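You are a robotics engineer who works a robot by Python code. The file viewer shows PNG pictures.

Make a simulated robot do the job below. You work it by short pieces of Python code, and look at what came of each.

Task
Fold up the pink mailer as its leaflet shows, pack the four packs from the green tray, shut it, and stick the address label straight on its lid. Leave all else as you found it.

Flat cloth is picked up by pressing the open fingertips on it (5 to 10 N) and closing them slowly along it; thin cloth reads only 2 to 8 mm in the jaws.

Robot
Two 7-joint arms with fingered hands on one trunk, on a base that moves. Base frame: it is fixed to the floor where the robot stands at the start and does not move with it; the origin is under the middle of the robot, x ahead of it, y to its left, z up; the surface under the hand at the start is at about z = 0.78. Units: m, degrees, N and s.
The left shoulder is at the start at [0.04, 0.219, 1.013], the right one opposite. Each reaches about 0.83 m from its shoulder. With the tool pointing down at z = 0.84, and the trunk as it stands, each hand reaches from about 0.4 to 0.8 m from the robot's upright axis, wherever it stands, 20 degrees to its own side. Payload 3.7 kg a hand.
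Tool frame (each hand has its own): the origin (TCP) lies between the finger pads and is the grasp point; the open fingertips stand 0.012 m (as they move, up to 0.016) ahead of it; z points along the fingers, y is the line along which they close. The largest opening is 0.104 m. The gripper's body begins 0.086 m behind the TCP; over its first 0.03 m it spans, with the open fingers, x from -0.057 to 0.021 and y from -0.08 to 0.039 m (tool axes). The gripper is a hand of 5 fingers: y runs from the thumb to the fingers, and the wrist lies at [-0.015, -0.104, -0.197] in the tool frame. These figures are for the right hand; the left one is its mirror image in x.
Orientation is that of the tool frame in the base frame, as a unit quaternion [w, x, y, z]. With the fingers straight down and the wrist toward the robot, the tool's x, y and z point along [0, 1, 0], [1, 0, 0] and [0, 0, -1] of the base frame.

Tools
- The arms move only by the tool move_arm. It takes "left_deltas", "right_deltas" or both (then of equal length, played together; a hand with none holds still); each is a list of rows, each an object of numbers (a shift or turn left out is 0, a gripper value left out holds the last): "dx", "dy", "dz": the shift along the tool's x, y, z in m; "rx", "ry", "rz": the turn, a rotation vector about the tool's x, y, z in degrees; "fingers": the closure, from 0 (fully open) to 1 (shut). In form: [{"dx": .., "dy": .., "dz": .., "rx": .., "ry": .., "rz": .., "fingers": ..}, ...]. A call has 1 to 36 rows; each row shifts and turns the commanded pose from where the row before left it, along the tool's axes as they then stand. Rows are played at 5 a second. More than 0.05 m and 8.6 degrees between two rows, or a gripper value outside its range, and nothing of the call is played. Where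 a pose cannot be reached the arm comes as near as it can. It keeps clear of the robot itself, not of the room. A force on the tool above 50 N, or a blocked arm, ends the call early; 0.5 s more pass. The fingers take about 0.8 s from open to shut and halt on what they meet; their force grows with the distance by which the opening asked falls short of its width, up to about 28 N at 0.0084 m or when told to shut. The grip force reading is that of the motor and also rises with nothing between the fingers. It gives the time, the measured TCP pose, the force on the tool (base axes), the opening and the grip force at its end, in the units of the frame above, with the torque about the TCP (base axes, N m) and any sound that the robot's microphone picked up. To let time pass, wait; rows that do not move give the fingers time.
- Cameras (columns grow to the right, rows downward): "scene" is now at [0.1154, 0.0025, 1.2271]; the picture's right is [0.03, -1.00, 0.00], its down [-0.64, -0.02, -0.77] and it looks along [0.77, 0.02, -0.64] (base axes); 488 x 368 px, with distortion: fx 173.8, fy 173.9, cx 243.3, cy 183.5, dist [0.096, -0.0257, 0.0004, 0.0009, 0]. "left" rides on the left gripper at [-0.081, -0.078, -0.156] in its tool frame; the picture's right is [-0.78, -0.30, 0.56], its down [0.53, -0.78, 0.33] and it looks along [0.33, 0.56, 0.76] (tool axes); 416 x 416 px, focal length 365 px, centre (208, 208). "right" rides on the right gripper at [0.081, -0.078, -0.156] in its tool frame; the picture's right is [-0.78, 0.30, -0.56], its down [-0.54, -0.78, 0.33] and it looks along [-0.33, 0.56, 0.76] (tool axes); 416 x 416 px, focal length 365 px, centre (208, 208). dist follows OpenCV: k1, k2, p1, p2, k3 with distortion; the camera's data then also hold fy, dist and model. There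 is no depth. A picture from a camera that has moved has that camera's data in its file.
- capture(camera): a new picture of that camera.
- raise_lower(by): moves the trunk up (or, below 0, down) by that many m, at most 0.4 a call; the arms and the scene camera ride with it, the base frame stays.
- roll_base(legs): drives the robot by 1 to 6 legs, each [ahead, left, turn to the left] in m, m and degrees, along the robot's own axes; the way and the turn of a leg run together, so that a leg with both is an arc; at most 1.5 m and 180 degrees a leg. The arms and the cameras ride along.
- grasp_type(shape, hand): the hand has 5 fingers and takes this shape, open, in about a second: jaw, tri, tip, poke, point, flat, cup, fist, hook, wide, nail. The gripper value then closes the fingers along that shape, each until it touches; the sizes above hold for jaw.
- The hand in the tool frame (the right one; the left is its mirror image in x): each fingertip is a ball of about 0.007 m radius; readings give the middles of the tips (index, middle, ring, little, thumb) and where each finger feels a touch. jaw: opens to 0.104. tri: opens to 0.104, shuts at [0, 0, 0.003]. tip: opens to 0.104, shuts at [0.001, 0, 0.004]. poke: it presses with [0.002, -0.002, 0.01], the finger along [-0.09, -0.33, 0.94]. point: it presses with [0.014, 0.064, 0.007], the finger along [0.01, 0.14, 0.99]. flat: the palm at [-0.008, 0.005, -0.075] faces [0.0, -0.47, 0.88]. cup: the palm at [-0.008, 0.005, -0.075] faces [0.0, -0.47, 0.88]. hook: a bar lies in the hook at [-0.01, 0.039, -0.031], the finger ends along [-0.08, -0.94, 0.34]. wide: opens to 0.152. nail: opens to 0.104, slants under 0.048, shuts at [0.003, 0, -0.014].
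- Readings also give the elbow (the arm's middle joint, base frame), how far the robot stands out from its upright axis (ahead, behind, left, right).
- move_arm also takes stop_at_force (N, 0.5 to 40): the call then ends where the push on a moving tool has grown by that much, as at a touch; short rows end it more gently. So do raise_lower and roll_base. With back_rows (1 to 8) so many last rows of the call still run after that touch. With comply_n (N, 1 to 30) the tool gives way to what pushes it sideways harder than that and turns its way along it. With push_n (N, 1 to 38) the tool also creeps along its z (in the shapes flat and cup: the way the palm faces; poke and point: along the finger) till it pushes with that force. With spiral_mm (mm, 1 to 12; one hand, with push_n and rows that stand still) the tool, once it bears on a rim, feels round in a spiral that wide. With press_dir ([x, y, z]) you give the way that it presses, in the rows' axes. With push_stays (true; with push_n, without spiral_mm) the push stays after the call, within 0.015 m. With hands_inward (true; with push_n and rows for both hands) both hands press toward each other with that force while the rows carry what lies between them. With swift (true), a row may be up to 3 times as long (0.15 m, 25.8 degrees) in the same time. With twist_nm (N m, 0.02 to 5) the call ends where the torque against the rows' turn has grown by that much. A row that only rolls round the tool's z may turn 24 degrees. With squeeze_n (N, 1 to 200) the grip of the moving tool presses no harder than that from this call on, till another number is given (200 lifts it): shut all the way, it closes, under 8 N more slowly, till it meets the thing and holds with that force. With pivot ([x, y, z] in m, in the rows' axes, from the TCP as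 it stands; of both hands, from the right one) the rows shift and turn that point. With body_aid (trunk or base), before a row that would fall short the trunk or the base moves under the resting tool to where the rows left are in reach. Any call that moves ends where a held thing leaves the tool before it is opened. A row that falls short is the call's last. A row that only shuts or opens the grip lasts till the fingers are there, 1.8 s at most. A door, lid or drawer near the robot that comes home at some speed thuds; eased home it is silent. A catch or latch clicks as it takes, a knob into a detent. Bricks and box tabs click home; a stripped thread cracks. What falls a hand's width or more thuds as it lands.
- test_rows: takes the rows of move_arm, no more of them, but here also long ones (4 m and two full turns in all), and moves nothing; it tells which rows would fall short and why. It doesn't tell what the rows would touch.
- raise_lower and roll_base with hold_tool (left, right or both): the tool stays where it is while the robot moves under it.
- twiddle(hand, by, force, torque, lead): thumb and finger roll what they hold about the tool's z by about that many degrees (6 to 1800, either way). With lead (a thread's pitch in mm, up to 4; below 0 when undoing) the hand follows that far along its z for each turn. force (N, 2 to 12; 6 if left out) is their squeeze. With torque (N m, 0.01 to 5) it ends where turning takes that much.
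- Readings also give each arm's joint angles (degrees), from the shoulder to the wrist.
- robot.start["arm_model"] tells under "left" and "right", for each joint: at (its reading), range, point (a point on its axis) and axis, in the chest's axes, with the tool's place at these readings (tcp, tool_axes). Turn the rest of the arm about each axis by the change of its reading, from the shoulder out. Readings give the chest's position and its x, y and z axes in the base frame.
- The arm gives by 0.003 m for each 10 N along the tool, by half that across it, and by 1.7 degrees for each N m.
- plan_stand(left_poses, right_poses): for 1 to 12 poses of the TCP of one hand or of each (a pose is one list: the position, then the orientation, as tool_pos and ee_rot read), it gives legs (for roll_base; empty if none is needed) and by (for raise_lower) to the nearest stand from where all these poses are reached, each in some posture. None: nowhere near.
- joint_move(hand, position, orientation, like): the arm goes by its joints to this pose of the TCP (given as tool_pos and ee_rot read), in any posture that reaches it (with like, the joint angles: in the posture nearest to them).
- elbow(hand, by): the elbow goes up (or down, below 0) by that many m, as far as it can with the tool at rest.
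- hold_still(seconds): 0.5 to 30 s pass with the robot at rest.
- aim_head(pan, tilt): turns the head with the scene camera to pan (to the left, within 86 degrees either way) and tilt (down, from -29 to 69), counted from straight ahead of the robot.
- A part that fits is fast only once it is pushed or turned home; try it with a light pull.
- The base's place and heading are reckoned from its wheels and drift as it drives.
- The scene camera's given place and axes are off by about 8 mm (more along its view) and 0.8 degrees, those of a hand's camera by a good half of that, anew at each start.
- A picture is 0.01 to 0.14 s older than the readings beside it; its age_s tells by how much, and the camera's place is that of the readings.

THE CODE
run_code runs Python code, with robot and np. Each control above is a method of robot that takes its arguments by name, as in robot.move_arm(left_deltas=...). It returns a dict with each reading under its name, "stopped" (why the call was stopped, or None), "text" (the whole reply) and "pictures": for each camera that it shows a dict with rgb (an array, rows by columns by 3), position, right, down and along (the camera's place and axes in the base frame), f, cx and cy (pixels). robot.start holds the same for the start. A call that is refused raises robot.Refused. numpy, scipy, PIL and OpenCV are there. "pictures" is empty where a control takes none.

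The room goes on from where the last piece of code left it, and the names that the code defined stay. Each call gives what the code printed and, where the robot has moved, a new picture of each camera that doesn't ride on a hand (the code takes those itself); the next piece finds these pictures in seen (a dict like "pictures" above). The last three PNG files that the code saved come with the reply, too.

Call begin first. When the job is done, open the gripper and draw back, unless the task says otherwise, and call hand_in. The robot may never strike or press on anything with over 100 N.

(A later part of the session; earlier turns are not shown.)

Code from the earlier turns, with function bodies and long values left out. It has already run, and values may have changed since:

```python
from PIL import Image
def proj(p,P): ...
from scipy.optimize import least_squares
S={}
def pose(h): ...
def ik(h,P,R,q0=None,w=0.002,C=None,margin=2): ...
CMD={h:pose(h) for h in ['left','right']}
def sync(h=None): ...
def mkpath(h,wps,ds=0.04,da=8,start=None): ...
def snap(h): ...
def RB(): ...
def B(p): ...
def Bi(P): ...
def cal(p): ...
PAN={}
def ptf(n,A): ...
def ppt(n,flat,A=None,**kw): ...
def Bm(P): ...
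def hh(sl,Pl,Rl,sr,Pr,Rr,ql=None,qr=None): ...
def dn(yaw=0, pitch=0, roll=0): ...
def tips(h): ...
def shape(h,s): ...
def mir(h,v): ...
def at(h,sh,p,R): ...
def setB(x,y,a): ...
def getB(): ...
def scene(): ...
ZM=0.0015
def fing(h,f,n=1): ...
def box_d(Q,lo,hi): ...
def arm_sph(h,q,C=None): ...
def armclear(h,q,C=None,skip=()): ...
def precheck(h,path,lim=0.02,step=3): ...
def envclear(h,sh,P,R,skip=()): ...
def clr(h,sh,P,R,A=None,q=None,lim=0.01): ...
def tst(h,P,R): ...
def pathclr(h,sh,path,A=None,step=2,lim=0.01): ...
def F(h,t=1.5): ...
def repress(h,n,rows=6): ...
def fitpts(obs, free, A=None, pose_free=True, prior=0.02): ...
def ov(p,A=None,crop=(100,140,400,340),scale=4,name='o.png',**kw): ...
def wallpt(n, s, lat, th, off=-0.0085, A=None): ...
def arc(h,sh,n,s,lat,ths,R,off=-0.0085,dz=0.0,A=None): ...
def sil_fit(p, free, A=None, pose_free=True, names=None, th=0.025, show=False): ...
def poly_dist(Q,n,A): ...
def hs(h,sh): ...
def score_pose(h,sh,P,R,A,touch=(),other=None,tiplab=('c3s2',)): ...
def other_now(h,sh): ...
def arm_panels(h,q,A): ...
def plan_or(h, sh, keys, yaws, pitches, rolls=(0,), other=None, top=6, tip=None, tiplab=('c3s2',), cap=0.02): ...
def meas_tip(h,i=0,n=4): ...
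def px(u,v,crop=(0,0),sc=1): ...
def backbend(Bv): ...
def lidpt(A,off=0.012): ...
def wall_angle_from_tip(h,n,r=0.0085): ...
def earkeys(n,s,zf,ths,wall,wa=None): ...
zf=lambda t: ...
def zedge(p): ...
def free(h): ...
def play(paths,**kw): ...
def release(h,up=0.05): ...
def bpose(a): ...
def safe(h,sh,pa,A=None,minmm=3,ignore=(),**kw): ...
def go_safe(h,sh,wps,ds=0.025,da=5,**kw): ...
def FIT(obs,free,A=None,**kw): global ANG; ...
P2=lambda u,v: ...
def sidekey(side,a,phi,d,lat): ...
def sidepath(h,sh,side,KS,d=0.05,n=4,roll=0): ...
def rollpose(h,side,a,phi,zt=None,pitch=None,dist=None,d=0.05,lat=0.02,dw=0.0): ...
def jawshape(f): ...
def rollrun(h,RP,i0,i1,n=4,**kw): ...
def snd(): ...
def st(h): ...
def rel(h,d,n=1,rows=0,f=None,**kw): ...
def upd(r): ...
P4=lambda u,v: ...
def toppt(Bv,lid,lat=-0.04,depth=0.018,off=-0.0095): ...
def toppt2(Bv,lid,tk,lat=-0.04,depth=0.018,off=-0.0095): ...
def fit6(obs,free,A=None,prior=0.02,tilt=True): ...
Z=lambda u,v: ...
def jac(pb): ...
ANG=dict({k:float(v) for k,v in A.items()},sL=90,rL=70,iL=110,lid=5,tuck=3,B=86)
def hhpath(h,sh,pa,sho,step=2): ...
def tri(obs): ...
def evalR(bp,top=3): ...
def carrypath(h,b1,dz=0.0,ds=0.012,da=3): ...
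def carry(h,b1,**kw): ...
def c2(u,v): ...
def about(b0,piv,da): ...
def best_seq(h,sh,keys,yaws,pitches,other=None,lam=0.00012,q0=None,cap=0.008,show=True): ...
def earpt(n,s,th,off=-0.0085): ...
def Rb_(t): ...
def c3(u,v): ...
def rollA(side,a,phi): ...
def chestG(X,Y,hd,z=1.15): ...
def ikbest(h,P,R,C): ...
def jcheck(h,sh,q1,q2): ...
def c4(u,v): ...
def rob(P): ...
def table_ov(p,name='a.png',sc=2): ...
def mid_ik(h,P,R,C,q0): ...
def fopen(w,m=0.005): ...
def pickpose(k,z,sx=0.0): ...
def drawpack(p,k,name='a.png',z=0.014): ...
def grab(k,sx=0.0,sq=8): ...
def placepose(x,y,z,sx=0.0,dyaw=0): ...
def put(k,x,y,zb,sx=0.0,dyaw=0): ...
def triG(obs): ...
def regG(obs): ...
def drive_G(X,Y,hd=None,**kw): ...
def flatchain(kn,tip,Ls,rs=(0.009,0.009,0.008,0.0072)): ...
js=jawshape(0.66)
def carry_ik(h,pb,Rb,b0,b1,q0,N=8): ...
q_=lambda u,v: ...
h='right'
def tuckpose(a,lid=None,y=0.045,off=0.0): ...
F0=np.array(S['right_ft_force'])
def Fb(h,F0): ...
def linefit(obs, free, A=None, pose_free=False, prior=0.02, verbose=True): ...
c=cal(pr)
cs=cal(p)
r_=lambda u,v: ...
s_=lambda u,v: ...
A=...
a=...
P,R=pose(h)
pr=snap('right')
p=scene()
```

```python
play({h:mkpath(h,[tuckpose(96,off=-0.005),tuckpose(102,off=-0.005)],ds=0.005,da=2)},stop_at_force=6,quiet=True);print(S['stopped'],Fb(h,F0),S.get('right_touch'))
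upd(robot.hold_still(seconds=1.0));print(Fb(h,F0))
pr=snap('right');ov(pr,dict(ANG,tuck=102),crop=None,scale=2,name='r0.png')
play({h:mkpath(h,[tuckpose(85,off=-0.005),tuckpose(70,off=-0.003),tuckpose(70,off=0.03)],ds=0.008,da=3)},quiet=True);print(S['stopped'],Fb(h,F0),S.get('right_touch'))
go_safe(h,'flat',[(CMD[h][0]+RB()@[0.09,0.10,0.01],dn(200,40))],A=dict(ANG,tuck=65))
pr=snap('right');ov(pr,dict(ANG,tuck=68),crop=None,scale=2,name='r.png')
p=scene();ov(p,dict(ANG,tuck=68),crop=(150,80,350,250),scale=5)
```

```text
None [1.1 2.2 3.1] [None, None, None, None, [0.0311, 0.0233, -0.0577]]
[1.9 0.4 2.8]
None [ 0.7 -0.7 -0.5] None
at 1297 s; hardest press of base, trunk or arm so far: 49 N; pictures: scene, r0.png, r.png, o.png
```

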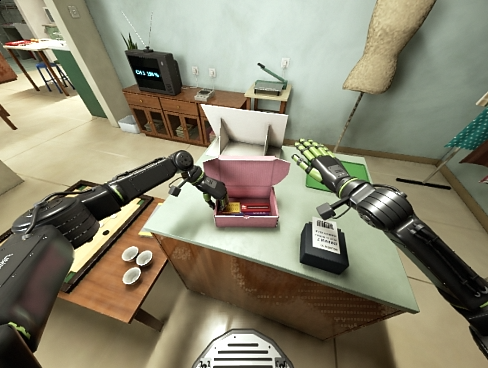

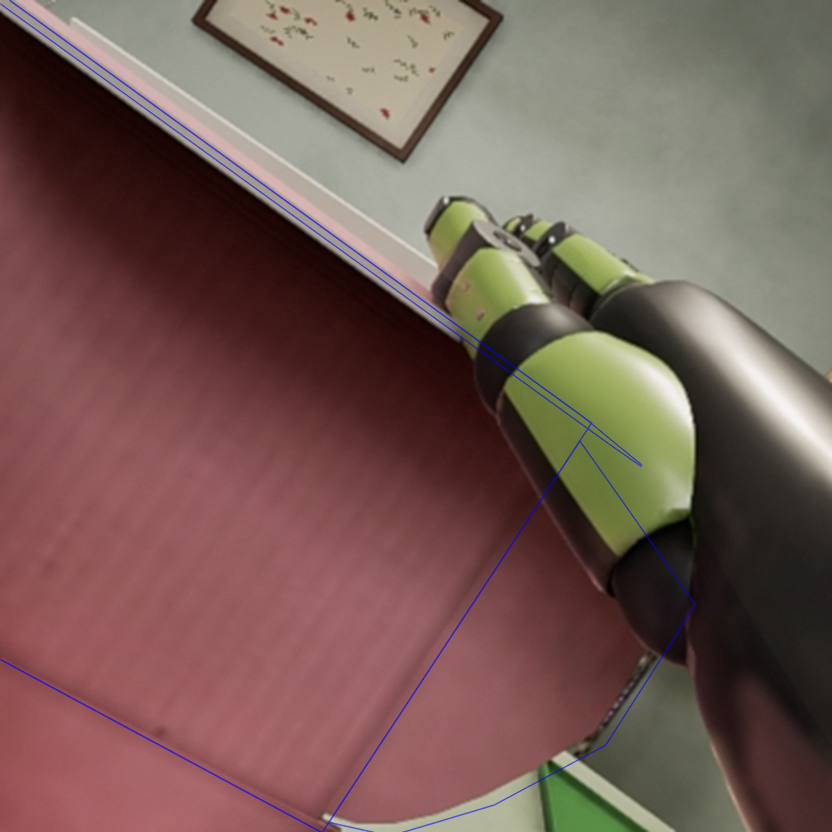

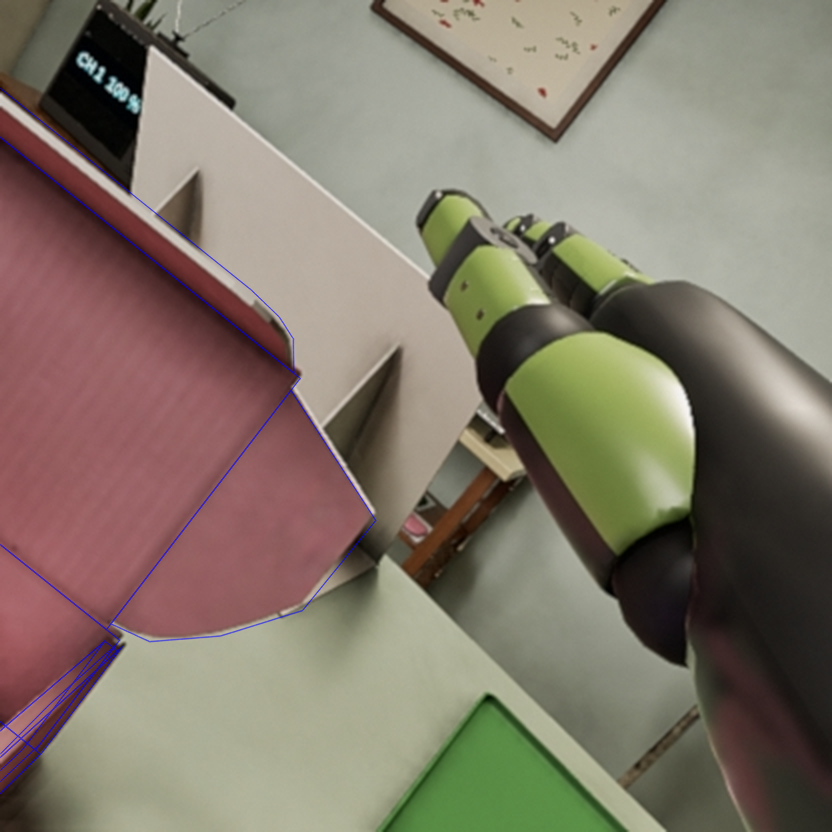

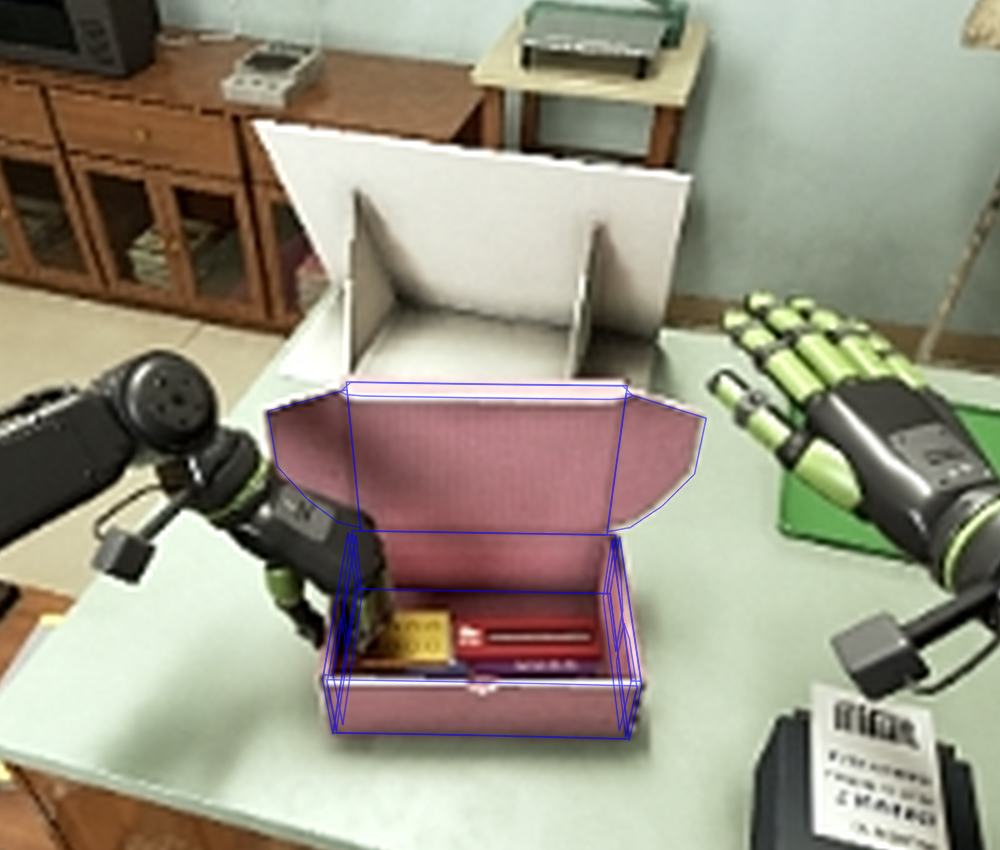

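```python
ANG['tuck']=70.0
shape('right','point');sync('right');print(S['right_fingertips'])
s,lab=hs('right','point');print([(l,a.round(4).tolist()) for a,l in zip(s,lab) if l.startswith('c3')])
FD=np.array([0.01,0.14,0.99]);FD/=np.linalg.norm(FD)
def wingpose(h,a,yaw_in=25,pitch=45,L=0.013,s=0.088,pen=0.0,A=None,lid=None):
    sg=1 if h=='right' else -1;n='wL' if h=='right' else 'wR';A=dict(ANG if A is None else A);A[n]=a
    if lid is not None:A['lid']=lid
    R=dn(180+sg*yaw_in,pitch);Rb=RB().T@R;d=Rb@mir(h,FD);D=np.r_[d[:2],0];ch=np.linalg.norm(D);D/=ch;N=np.array([D[1],-D[0],0])*sg
    N=N if N[1]*sg>0 else -N
    E=ppt(n,[-0.1455-s,sg*0.167,ZM],A);ts=np.linspace(0,0.04,21);rr=0.007+ts*0.03
    def cl(t):
        Q=(E+L/ch*d+t*N)[None]-ts[:,None]*d;return (poly_dist(Q,n,A)-rr).min()
    t=0.04
    while cl(t)>-pen and t>-0.01:t-=0.0003
    tip=E+L/ch*d+t*N
    return at(h,'point',tip,R),tip,A
h='right';q=S['right_joint angles']
for a in (0,15,30,45,60,75,90,98):
    (P,R),tip,A=wingpose(h,a);q,e1,e2=ik(h,P,R,q0=q,w=0.02);Rw,tw=ptf('wL',A)
    print(a,tip.round(4),((tip-tw)@Rw).round(4),q.round().tolist(),round(e1,4),armclear(h,q),clr(h,'point',P,R,A,q,lim=0.015),hh(('jaw0','jaw1',0.95),*pose('left'),'point',P,R,S['left_joint angles'],q))
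```

```text
[[0.0133, 0.0677, -0.0018], [-0.0106, -0.0078, -0.0539], [-0.0253, -0.0106, -0.0598], [-0.0377, -0.0105, -0.0611], [0.0191, 0.0351, -0.0275]]
[(np.str_('c3s0'), [0.012, 0.036, -0.082, 0.009]), (np.str_('c3s0'), [0.0122, 0.0406, -0.0736, 0.009]), (np.str_('c3s0'), [0.0124, 0.0452, -0.0652, 0.009]), (np.str_('c3s0'), [0.0126, 0.0498, -0.0568, 0.009]), (np.str_('c3s0'), [0.0128, 0.0544, -0.0484, 0.009]), (np.str_('c3s0'), [0.013, 0.059, -0.04, 0.009]), (np.str_('c3s1'), [0.013, 0.059, -0.04, 0.009]), (np.str_('c3s1'), [0.0133, 0.062, -0.0317, 0.0087]), (np.str_('c3s1'), [0.0137, 0.065, -0.0233, 0.0083]), (np.str_('c3s1'), [0.014, 0.068, -0.015, 0.008]), (np.str_('c3s2'), [0.014, 0.068, -0.015, 0.008]), (np.str_('c3s2'), [0.014, 0.067, -0.008, 0.0076]), (np.str_('c3s2'), [0.014, 0.066, -0.001, 0.0072])]
0 [-0.1011  0.1693  0.1508] [-0.2252  0.1693 -0.0149] [27.0, 45.0, -38.0, 93.0, 22.0, -9.0, 29.0] 0.0 (0.043, 'disp') {'wL': (-1, 'c3s1')} (242, 'palm', 'c3s2')
15 [-0.085   0.1672  0.1523] [-0.2252  0.165  -0.0149] [23.0, 45.0, -35.0, 97.0, 21.0, -11.0, 29.0] 0.0 (0.045, 'disp') {'wL': (-1, 'c3s1')} (235, 'palm', 'c3s2')
30 [-0.07    0.1609  0.1537] [-0.2252  0.1608 -0.0138] [20.0, 45.0, -32.0, 101.0, 19.0, -13.0, 29.0] 0.0 (0.046, 'disp') {'wL': (-1, 'c3s1')} (225, 'palm', 'c3s2')
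45 [-0.0571  0.151   0.1549] [-0.2252  0.157  -0.0117] [17.0, 43.0, -30.0, 104.0, 16.0, -15.0, 30.0] 0.0 (0.047, 'disp') {'wL': (-1, 'c3s1')} (213, 'palm', 'c3s2')
60 [-0.0472  0.138   0.1558] [-0.2252  0.154  -0.0087] [15.0, 42.0, -29.0, 107.0, 14.0, -18.0, 29.0] 0.0 (0.048, 'disp') {'wL': (-1, 'c3s1')} (198, 'palm', 'c3s2')
75 [-0.0418  0.1246  0.1564] [-0.2253  0.1514 -0.0067] [14.0, 39.0, -28.0, 109.0, 12.0, -20.0, 29.0] 0.0 (0.045, 'disp') {'wL': (-1, 'c3s2')} (184, 'palm', 'c3s2')
90 [-0.0417  0.1127  0.1566] [-0.2255  0.1478 -0.0067] [14.0, 37.0, -29.0, 109.0, 11.0, -21.0, 29.0] 0.0 (0.043, 'disp') {'wL': (-1, 'c3s2')} (173, 'palm', 'c3s2')
98 [-0.0439  0.1073  0.1566] [-0.2256  0.1448 -0.007 ] [15.0, 36.0, -29.0, 109.0, 11.0, -22.0, 29.0] 0.0 (0.041, 'disp') {'wL': (-1, 'c3s2')} (168, 'palm', 'c3s2')
at 1298 s; hardest press of base, trunk or arm so far: 49 N; pictures: scene
```

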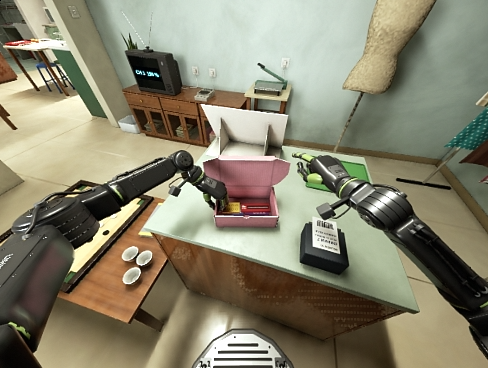

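```python
(P,R),tip,A=wingpose(h,0,pitch=35)
Ppre=P+RB()@[-0.005,0.022,0]
pa=mkpath(h,[(Ppre+RB()@[0.02,0.03,0.05],R),(Ppre,R)],ds=0.02,da=5)
w,qs=precheck(h,pa);print(w,qs[-1][1].round(),pathclr(h,'point',pa,lim=0.02))
safe(h,'point',pa);print(S['right_joint angles'],armclear(h,np.array(S['right_joint angles'])),S['right_fingertips'][0],Bi(tips(h))[0].round(4),tip.round(4))
pr=snap('right');ov(pr,crop=None,scale=2,name='r.png');F0=np.array(S['right_ft_force']);print(F0)
p=scene();ov(p,crop=(150,80,350,250),scale=5)
```

```text
(0.081, 'disp', 10) [ 32.  49. -39.  94.  46. -22.  10.] {}
[31.7, 48.9, -38.3, 95.0, 45.5, -21.9, 11.2] (0.083, 'disp') [0.0145, 0.063, 0.0001] [-0.1058  0.1905  0.1497] [-0.1012  0.1695  0.1466]
[-0.4 -1.2  0.1]
at 1302 s; hardest press of base, trunk or arm so far: 49 N; pictures: scene, r.png, o.png
```

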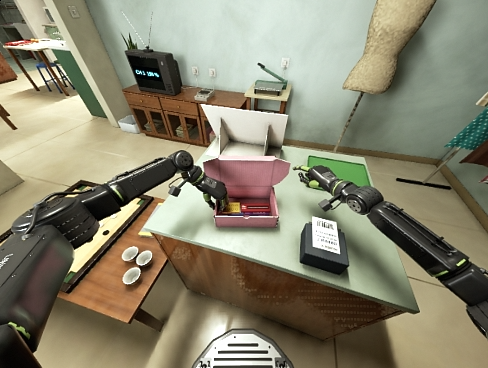

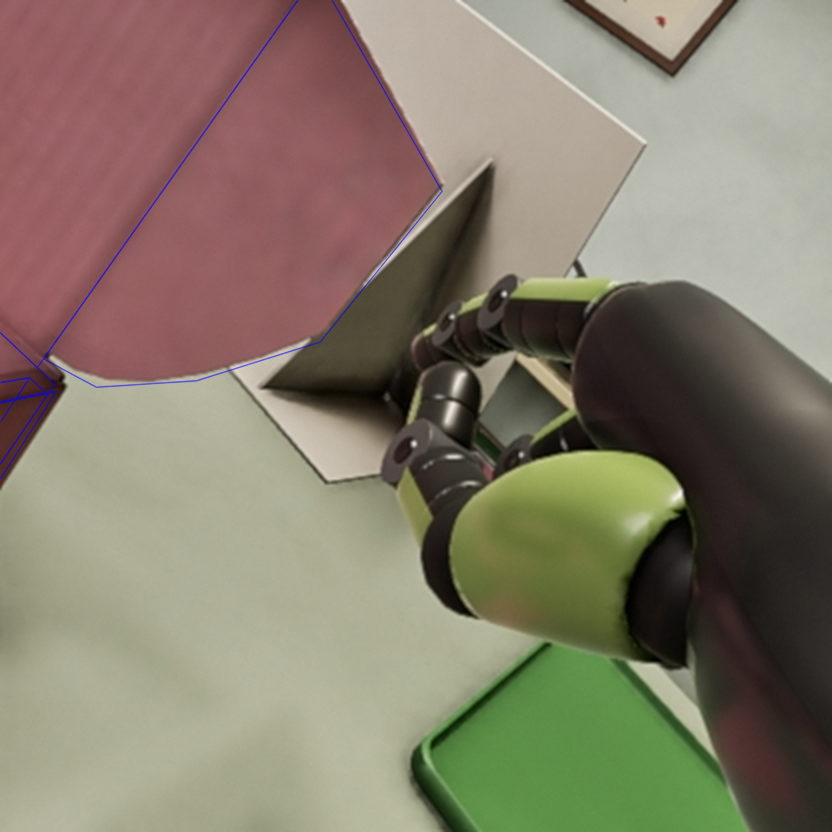

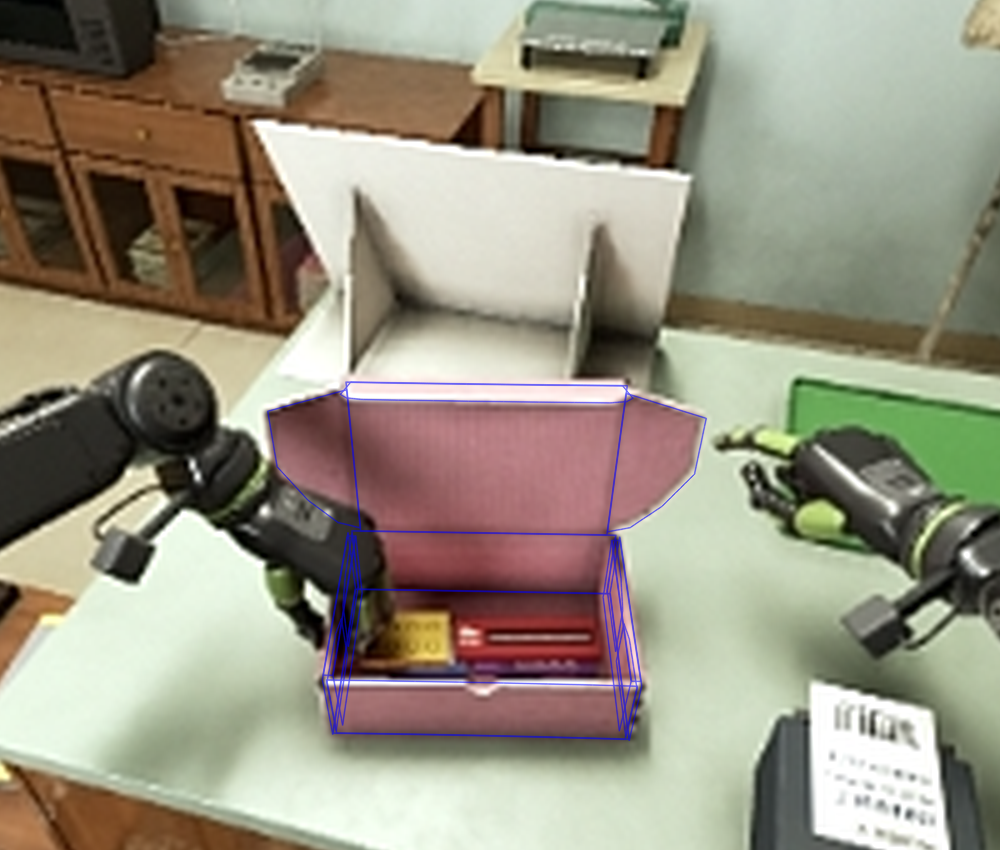

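```python
c=cal(pr);Rw,tw=ptf('wL',ANG)
def onpanel(c,n,uv,A=None,zf=ZM):
    A=ANG if A is None else A
    s=least_squares(lambda x:proj(c,Bm(ppt(n,[x[0],x[1],zf],A)))-np.array(uv),PAN[n]['poly'].mean(0)[:2],x_scale=0.001);return s.x
for uv in [(48,354),(80,370),(115,378),(150,381),(190,378),(230,367),(270,354),(312,340),(362,288),(441,186),(345,0)]:
    x=onpanel(c,'wL',r_(*uv),zf=0.003);print(uv,'s %.4f w %.4f  entry angle %.0f'%(-0.1455-x[0],x[1]-0.1045,np.degrees(np.arctan2(-0.1455-x[0],x[1]-0.1045))))
Image.fromarray(pr['rgb'][140:215,0:175]).resize((1400,600),Image.BICUBIC).save('z.png')
```

```text
(48, 354) s 0.0064 w 0.0013  entry angle 78
(80, 370) s 0.0097 w 0.0122  entry angle 39
(115, 378) s 0.0155 w 0.0223  entry angle 35
(150, 381) s 0.0223 w 0.0313  entry angle 35
(190, 378) s 0.0313 w 0.0402  entry angle 38
(230, 367) s 0.0419 w 0.0474  entry angle 41
(270, 354) s 0.0527 w 0.0541  entry angle 44
(312, 340) s 0.0637 w 0.0609  entry angle 46
(362, 288) s 0.0837 w 0.0626  entry angle 53
(441, 186) s 0.1173 w 0.0619  entry angle 62
(345, 0) s 0.1368 w 0.0114  entry angle 85
at 1302 s; hardest press of base, trunk or arm so far: 49 N; pictures: z.png
```

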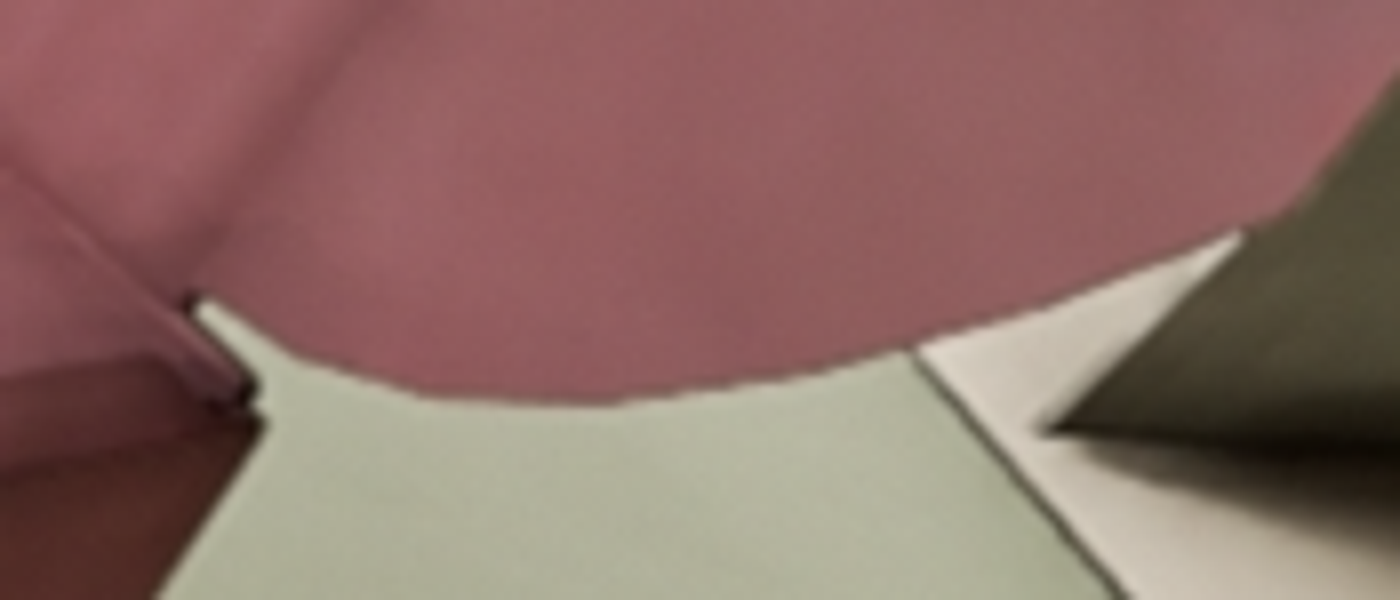

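```python
prof=[(0.005,0),(0.009,0.012),(0.015,0.0223),(0.022,0.0313),(0.031,0.040),(0.064,0.0622),(0.117,0.0625),(0.138,0.012),(0.138,0)]
PAN['wL']['poly']=np.array([[-0.1455-s_,0.1045+w_,ZM] for s_,w_ in prof]);PAN['wR']['poly']=PAN['wL']['poly']*[1,-1,1]
s_=lambda u,v:px(u,v,(150,80),5)
def wpath(h,angs,**kw): return mkpath(h,[wingpose(h,a,**kw)[0] for a in angs],ds=0.004,da=2)
play({h:wpath(h,[0],pitch=35)},stop_at_force=3,quiet=True);print(S['stopped'],Fb(h,F0),S.get('right_touch'))
for a in (15,30,45):
    play({h:wpath(h,[a-7,a],pitch=35)},stop_at_force=6,quiet=True);print(a,S['stopped'],Fb(h,F0),S.get('right_touch'))
    if S['stopped']:break
pr=snap('right');ov(pr,dict(ANG,wL=a),crop=None,scale=2,name='r.png')
p=scene();ov(p,dict(ANG,wL=a),crop=(150,80,350,250),scale=5)
```

```text
None [-0.4 -1.3 -0.5] None
15 None [-0.7  0.2 -0.5] [[0.0198, 0.0612, -0.0088], None, None, None, None]
30 None [-1.2  1.9  0.1] [[0.0185, 0.0612, -0.008], None, None, None, None]
45 None [-1.2  2.3 -0.4] [[0.019, 0.0615, -0.0076], None, None, None, None]
at 1308 s; hardest press of base, trunk or arm so far: 49 N; pictures: scene, r.png, o.png
```

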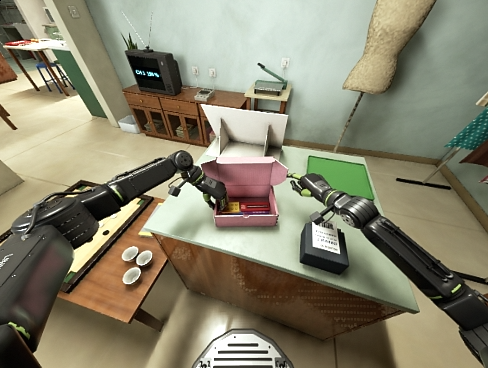

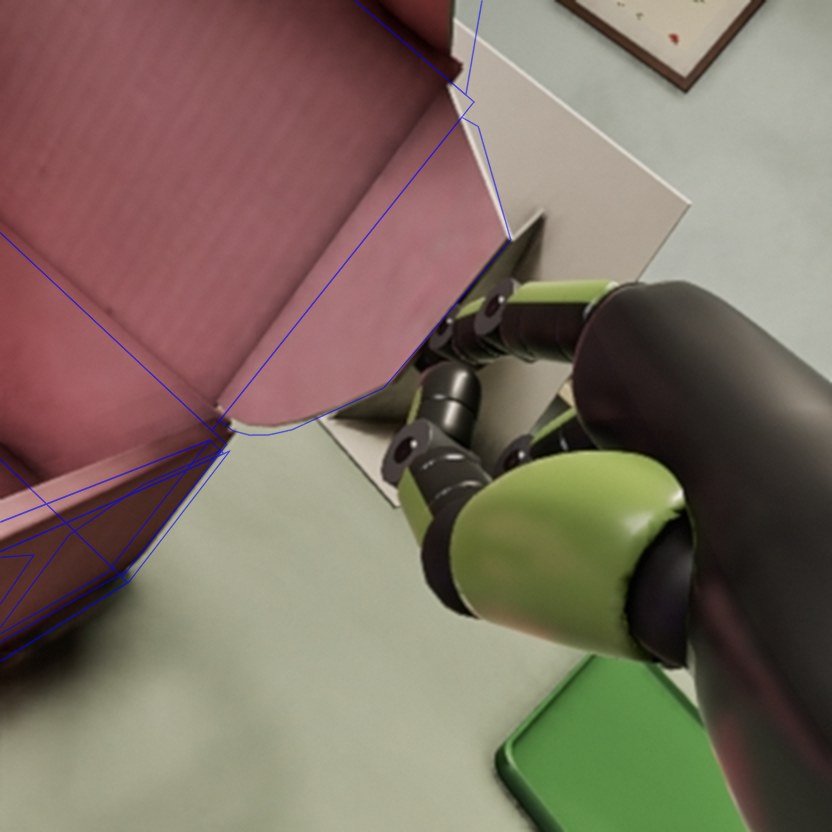

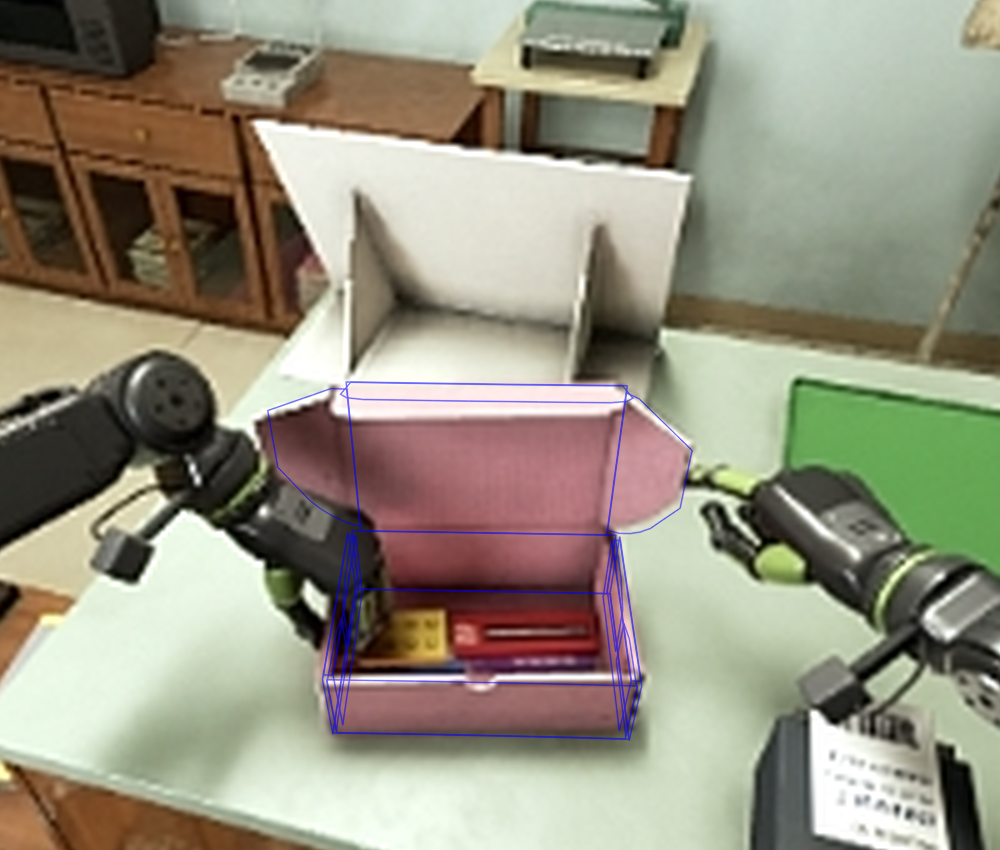

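```python
c=cal(pr);cs=cal(p)
x=fit6([(c,'wL',(-0.1455-0.117,0.167),r_(511,239)),(c,'wL',(-0.1455-0.064,0.1667),r_(387,385)),(c,'wL',(-0.1505,0.1045),r_(218,408)),(c,'lid',(-0.2895,0.1045),r_(462,66)),(c,'floor',(-0.075,0.1165,0.0),r_(127,570)),
 (cs,'wR',(-0.2625,-0.167),s_(256,423)),(cs,'lid',(-0.2895,-0.1045),s_(336,385)),(cs,'lid',(-0.2895,0.1045),s_(620,387)),(cs,'F',(0.1455,0.112),s_(640,677)),(cs,'F',(0.074,-0.112),s_(333,733))],['lid','wL'],dict(ANG,wL=35))
st('left')
```

```text
shift [ 0.0025 -0.0026  0.0054] rot [ 0.3 -1.4  1.6] {'lid': 4.0, 'wL': 38.5} res [0.8 0.7 3.2 0.9 0.4 1.4 2.5 1.  1.3 0.5]
[ 0.0232 -0.115   0.0495] gap 0.0046 grip 20.3 F [ 0.7 -2.6 -0.1] []
at 1308 s; hardest press of base, trunk or arm so far: 49 N; pictures: none, as the robot has not moved
```

```python
def wp2(h,a): return wingpose(h,a,pitch=35,s=np.interp(a,[45,90],[0.088,0.078]),pen=0.002)[0]
for a in (60,75,90):
    play({h:mkpath(h,[wp2(h,a-7),wp2(h,a)],ds=0.004,da=2)},stop_at_force=6,quiet=True);print(a,S['stopped'],Fb(h,F0),S.get('right_touch'))
    if S['stopped']:break
st('left')
pr=snap('right');ov(pr,dict(ANG,wL=a),crop=None,scale=2,name='r.png')
p=scene();ov(p,dict(ANG,wL=a),crop=(190,130,320,240),scale=8)
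```

```text
60 None [-0.1  0.9  0.2] [[0.0187, 0.0612, -0.0098], None, None, None, None]
75 None [-0.3  0.4  0.9] [[0.0191, 0.0633, -0.0036], None, None, None, None]
90 None [-0.7  1.1  0.4] [[0.0183, 0.0677, 0.0051], None, None, None, None]
[ 0.0234 -0.1145  0.0497] gap 0.0057 grip 20.0 F [ 0.1 -2.1 -0.5] []
at 1313 s; hardest press of base, trunk or arm so far: 49 N; pictures: scene, r.png, o.png
```

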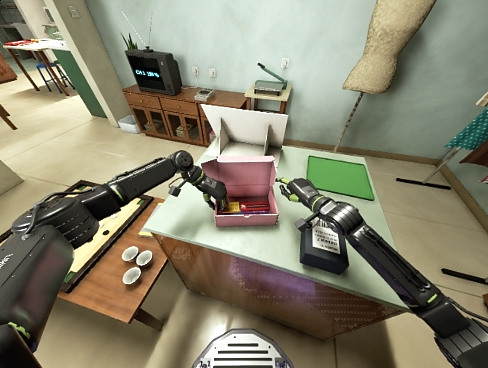

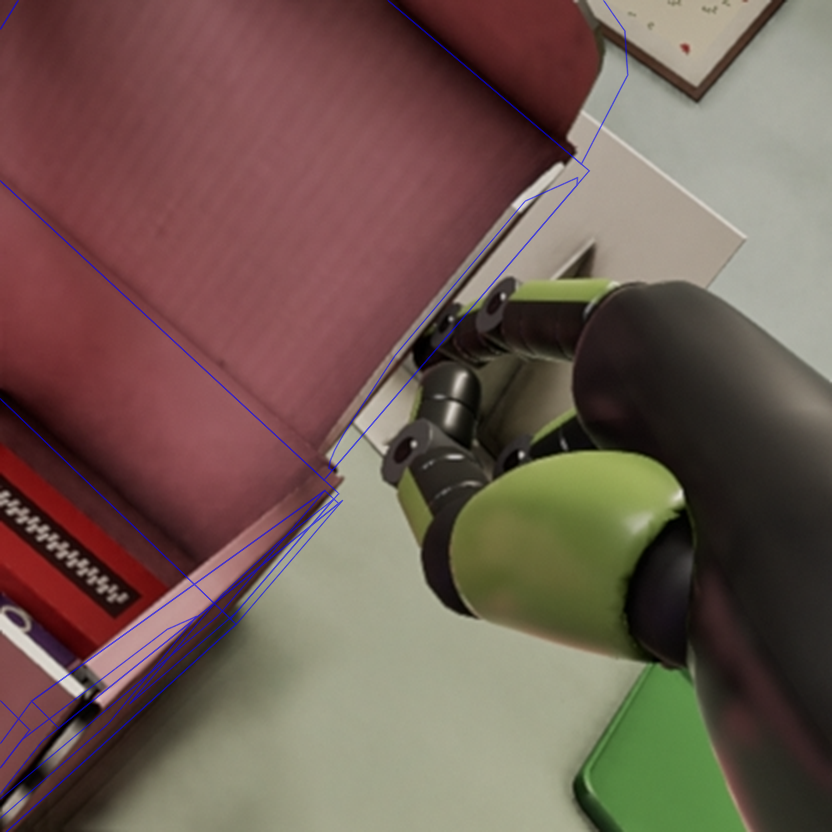

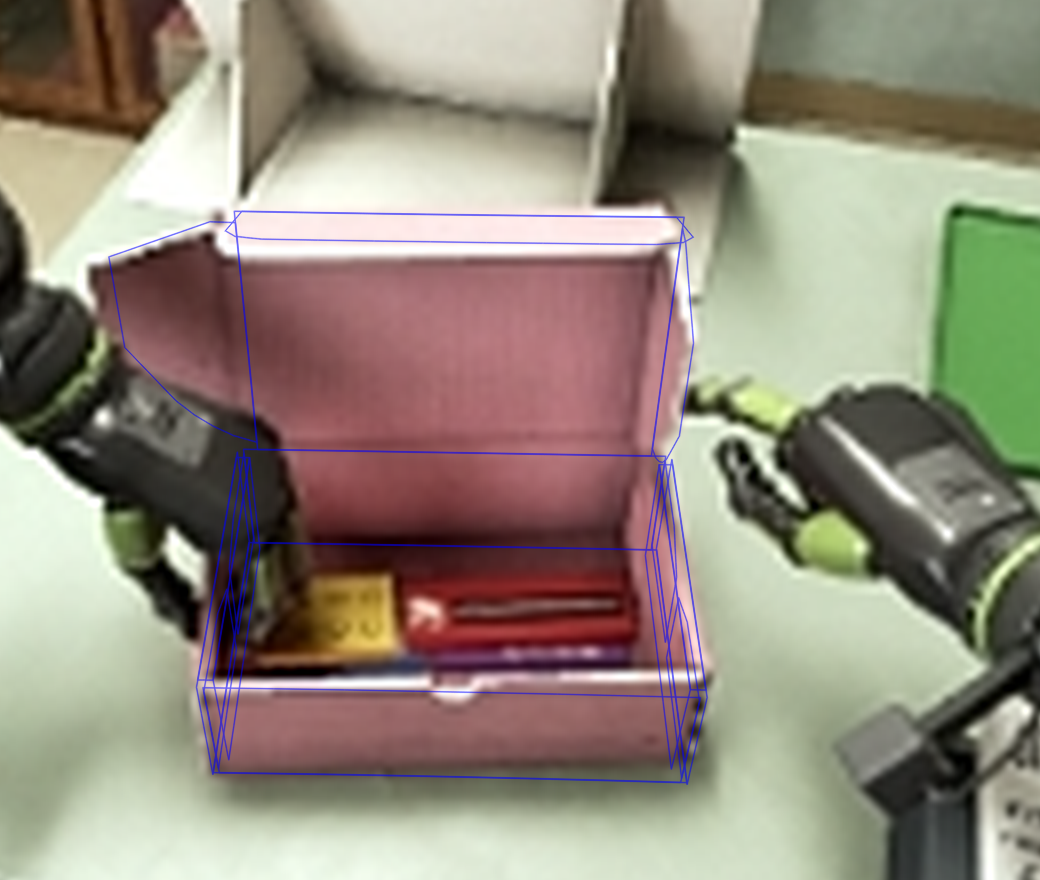

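```python
c=cal(pr);cs=cal(p);t_=lambda u,v:px(u,v,(190,130),8)
A=linefit([(c,'wL',(-0.1455-0.117,0.167),None,r_(514,207)),(c,'wL',(-0.1505,0.1045),None,r_(322,451)),(c,'lid',(-0.2895,0.1045),None,r_(576,151)),(c,'F',(0.1455,0.112),None,r_(100,692)),
 (cs,'wR',(-0.2625,-0.167),None,t_(89,266)),(cs,'lid',(-0.2895,-0.1045),None,t_(218,212)),(cs,'lid',(-0.2895,0.1045),None,t_(665,207)),(cs,'F',(0.1455,0.112),None,t_(704,677)),(cs,'F',(0.074,-0.112),None,t_(215,772)),(cs,'F',(0.074,0.112),None,t_(688,770))],['lid','wL'],dict(ANG,wL=82),pose_free=True)
Rw,tw=ptf('wL',A);print(((Bi(tips(h))[0]-tw)@Rw).round(4))
```

```text
pose [-0.1223, -0.0197, 198.8476] {'lid': 0.3, 'wL': 89.1} res [ 0.1 -0.1  4.9 -1.2 -1.2  3.4 -0.6  0.6  0.1  0.3 -0.4  1.5  0.2 -0.
 -0.5 -2.   2.6 -0.3 -1.5 -3.9]
[-0.2138  0.1573 -0.007 ]
at 1313 s; hardest press of base, trunk or arm so far: 49 N; pictures: none, as the robot has not moved
```

```python
rel(h,[0,-0.004,0],n=2,rows=2);print(Fb(h,F0),S.get('right_touch'))
rel(h,[-0.003,0.03,0.003],n=8);print(Fb(h,F0),S.get('right_touch'))
rel(h,[0.02,0.03,0.01],n=2)
ANG['wL']=60.
pr=snap('right');ov(pr,crop=None,scale=2,name='r.png')
p=scene();ov(p,crop=(190,130,320,240),scale=8)
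```

```text
[ 0.3 -0.3  0. ] [[0.0172, 0.0679, 0.0044], None, None, None, None]
[ 0.2 -0.5 -0.3] None
at 1317 s; hardest press of base, trunk or arm so far: 49 N; pictures: scene, r.png, o.png
```

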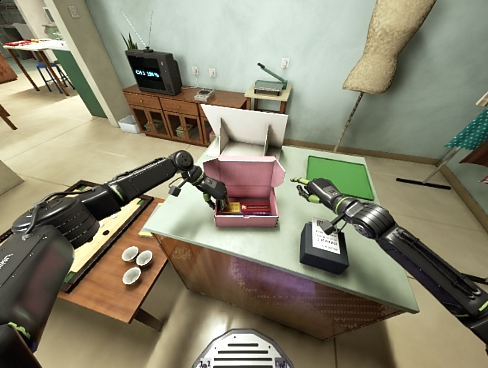

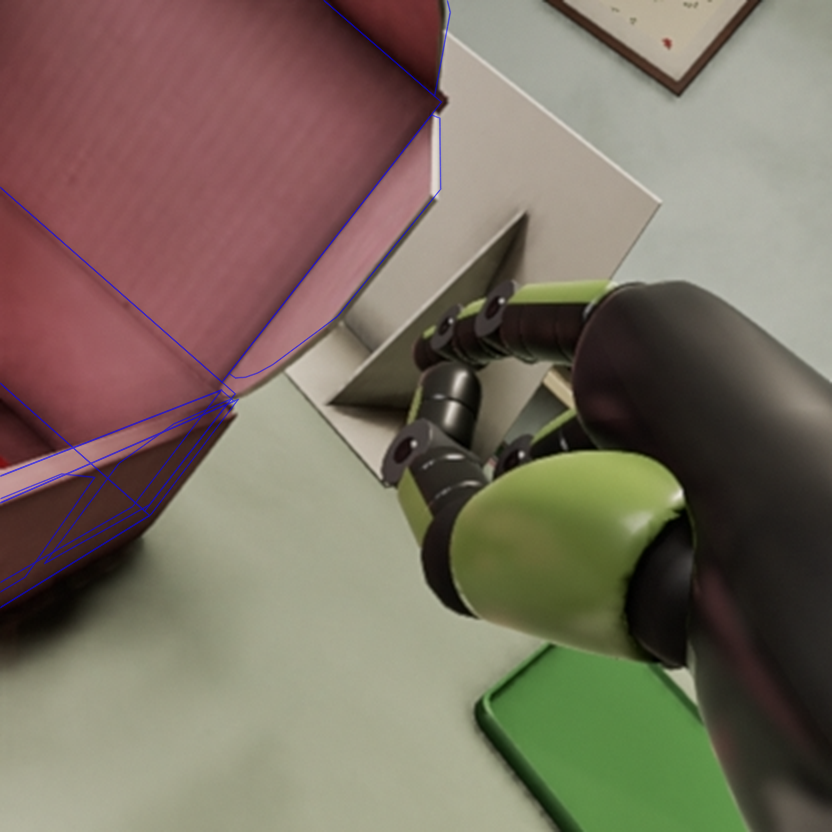

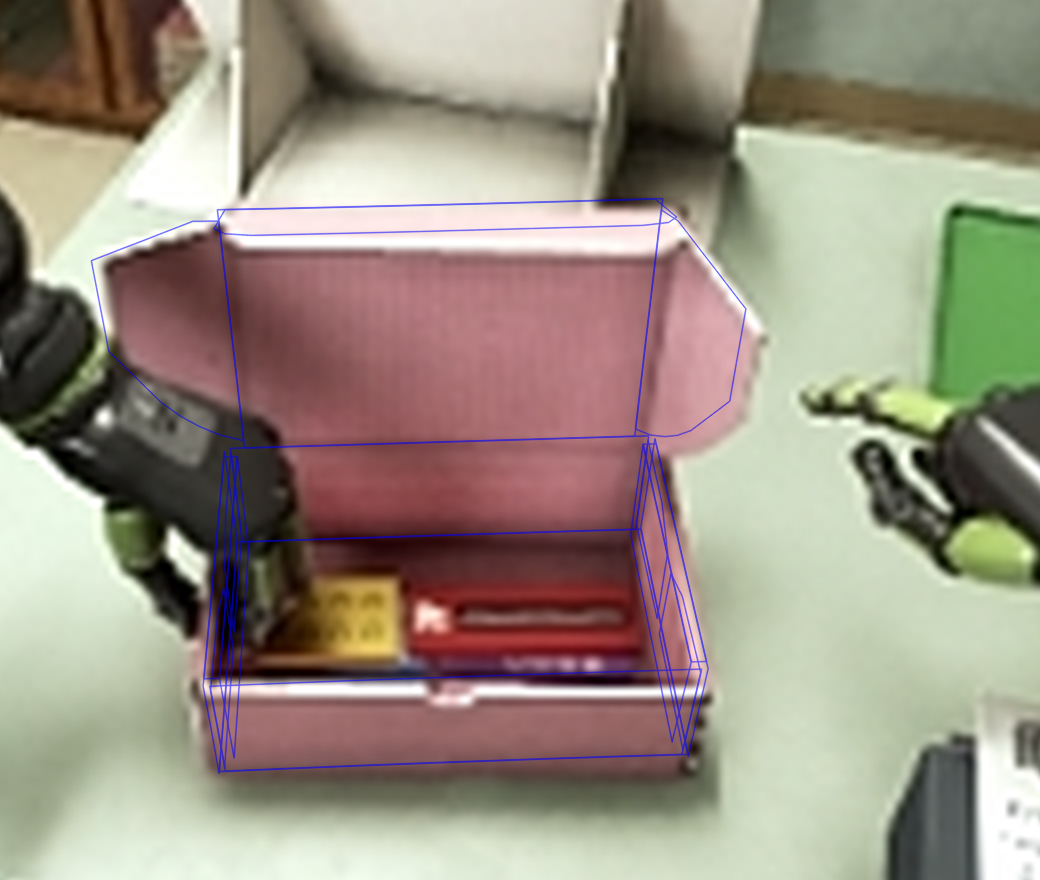

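```python
c=cal(pr);cs=cal(p);setB(-0.1295,-0.0236,195.1)
ANG=linefit([(c,'wL',(-0.1455-0.117,0.167),None,r_(436,196)),(c,'wL',(-0.1455-0.064,0.1667),None,r_(338,322)),(c,'lid',(-0.2895,0.1045),None,r_(447,100)),(c,'floor',(-0.075,0.1165,0.0),None,r_(143,538)),
 (cs,'wR',(-0.2625,-0.167),None,t_(102,265)),(cs,'wL',(-0.2625,0.167),None,t_(765,335)),(cs,'lid',(-0.2895,-0.1045),None,t_(228,212)),(cs,'lid',(-0.2895,0.1045),None,t_(682,214)),(cs,'F',(0.1455,0.112),None,t_(703,694)),(cs,'F',(0.1455,-0.112),None,t_(203,686)),(cs,'F',(0.074,-0.112),None,t_(213,772)),(cs,'F',(0.074,0.112),None,t_(688,778)),(cs,'tuck',(-0.355,-0.083),(-0.355,0.083),[t_(300,245),t_(600,250)])],['lid','wL','tuck'],dict(ANG,wL=55),pose_free=True)
# right-hand hold options
for X in (0.03,0.04,0.05):
  for yw,pt in ((-90,0),(-90,10),(-100,0)):
    R=dn(yw,pt);P=B([X,0.1115,0.048]);q,e1,e2=ik('right',P,R,q0=[56,28,-55,70,88,-76,-62],w=0.02)
    print(X,yw,pt,q.round(),round(e1,4),armclear('right',q),clr('right',js,P,R,None,q,lim=0.02))
```

```text
pose [-0.1287, -0.0232, 195.839] {'lid': -1.6, 'wL': 58.9, 'tuck': 70.3} res [ 1.3 -0.4 -4.4  4.  -0.6  1.5 -0.1 -0.4  0.4 -1.1 -0.9 -0.6  0.4  0.6
 -0.4  0.7 -0.6 -0.3  0.2  0.6  1.7  0.3 -1.8 -0.1 -0.4  0.4]
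0.03 -90 0 [ 55.  30. -54.  73.  88. -75. -61.] 0.0 (0.101, 'disp') {'eFL': (15, 'c0s2'), 'eBL': (16, 'c3s2'), 'wL': (6, 'palm'), 'sL': (13, 'c4s2'), 'rL': (15, 'c4s1'), 'iL': (11, 'c0s2')}
0.03 -90 10 [ 51.  31. -49.  70.  96. -74. -69.] 0.0 (0.086, 'disp') {'eFL': (15, 'c4s2'), 'eBL': (14, 'c3s2'), 'wL': (3, 'palm'), 'sL': (12, 'c4s2'), 'rL': (11, 'c3s2'), 'iL': (10, 'c3s2')}
0.03 -100 0 [ 53.  32. -54.  79.  84. -70. -49.] 0.0 (0.097, 'disp') {'eFL': (12, 'c2s2'), 'eBL': (9, 'c3s2'), 'wL': (8, 'palm'), 'sL': (12, 'c3s2'), 'rL': (8, 'c3s2'), 'iL': (5, 'c3s2')}
0.04 -90 0 [ 54.  31. -54.  76.  88. -75. -59.] 0.0 (0.098, 'disp') {'F': (17, 'c0s1'), 'eFL': (15, 'c0s2'), 'eBL': (17, 'c3s2'), 'wL': (15, 'palm'), 'sL': (13, 'c4s2'), 'rL': (15, 'c4s1'), 'iL': (11, 'c0s2')}
0.04 -90 10 [ 49.  32. -49.  73.  96. -73. -67.] 0.0 (0.082, 'disp') {'F': (18, 'c0s1'), 'eFL': (15, 'c4s2'), 'eBL': (15, 'c3s2'), 'wL': (13, 'palm'), 'sL': (12, 'c4s2'), 'rL': (11, 'c3s2'), 'iL': (10, 'c3s2')}
0.04 -100 0 [ 52.  33. -54.  82.  83. -70. -47.] 0.0 (0.095, 'disp') {'eFL': (11, 'c2s2'), 'eBL': (9, 'c3s2'), 'wL': (17, 'palm'), 'sL': (12, 'c3s2'), 'rL': (8, 'c3s2'), 'iL': (5, 'c3s2')}
0.05 -90 0 [ 53.  32. -54.  79.  88. -74. -57.] 0.0 (0.095, 'disp') {'F': (7, 'c0s1'), 'eFL': (15, 'c0s2'), 'sL': (13, 'c4s2'), 'rL': (15, 'c4s1'), 'iL': (11, 'c0s2')}
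0.05 -90 10 [ 48.  33. -49.  77.  96. -72. -66.] 0.0 (0.079, 'disp') {'F': (8, 'c0s1'), 'eFL': (15, 'c4s2'), 'eBL': (19, 'c3s2'), 'sL': (12, 'c4s2'), 'rL': (11, 'c3s2'), 'iL': (10, 'c3s2')}
0.05 -100 0 [ 50.  35. -54.  85.  83. -70. -46.] 0.0 (0.092, 'disp') {'F': (12, 'c0s1'), 'eFL': (10, 'c3s2'), 'eBL': (12, 'c3s2'), 'sL': (12, 'c3s2'), 'rL': (8, 'c3s2'), 'iL': (5, 'c3s2')}
at 1317 s; hardest press of base, trunk or arm so far: 49 N; pictures: none, as the robot has not moved
```

```python
h='left';fing(h,0.66,3);sync(h);print(S['left_finger_gap'])
P,R=CMD[h]
go_safe(h,js,[(P+[0,0,0.06],R)],ds=0.015,minmm=-2)
go_safe(h,js,[(B([0.04,-0.24,0.16]),dn(130,20))],ds=0.025,da=6)
shape(h,'point');sync(h);print(S['left_joint angles'])
h='right'
go_safe(h,'point',[(B([0.04,0.25,0.16]),dn(235,15))],ds=0.025,da=6)
shape(h,'jaw');fing(h,0.66,2);sync(h);print(S['right_joint angles'],S['right_finger_gap'])
RgR=dn(-90,0)
pa=mkpath(h,[(B([0.04,0.1115,0.115]),RgR)],ds=0.025,da=6);w,qs=precheck(h,pa);print(w,qs[-1][1].round(),pathclr(h,js,pa,lim=0.02))
safe(h,js,pa);st(h);print(S['right_joint angles'])
pr=snap('right');ov(pr,crop=None,scale=2,name='r.png')
p=scene();ov(p,crop=(190,130,320,240),scale=8)
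```

```text
0.0354
[61.0, 69.4, -67.6, 103.1, 106.3, -34.5, -33.1]
[48.8, 63.7, -46.2, 97.2, 102.6, -53.0, -37.7] 0.0357
(0.138, 'disp', 5) [ 64.  35. -61.  81.  96. -76. -53.] {'wL': (14, 'c3s0', 4)}
[0.0385 0.1092 0.1166] gap 0.0358 grip 0.1 F [ 0.3  0.  -0.5] []
[63.3, 35.0, -59.9, 81.2, 95.1, -76.3, -52.7]
at 1332 s; hardest press of base, trunk or arm so far: 49 N; pictures: scene, r.png, o.png
```

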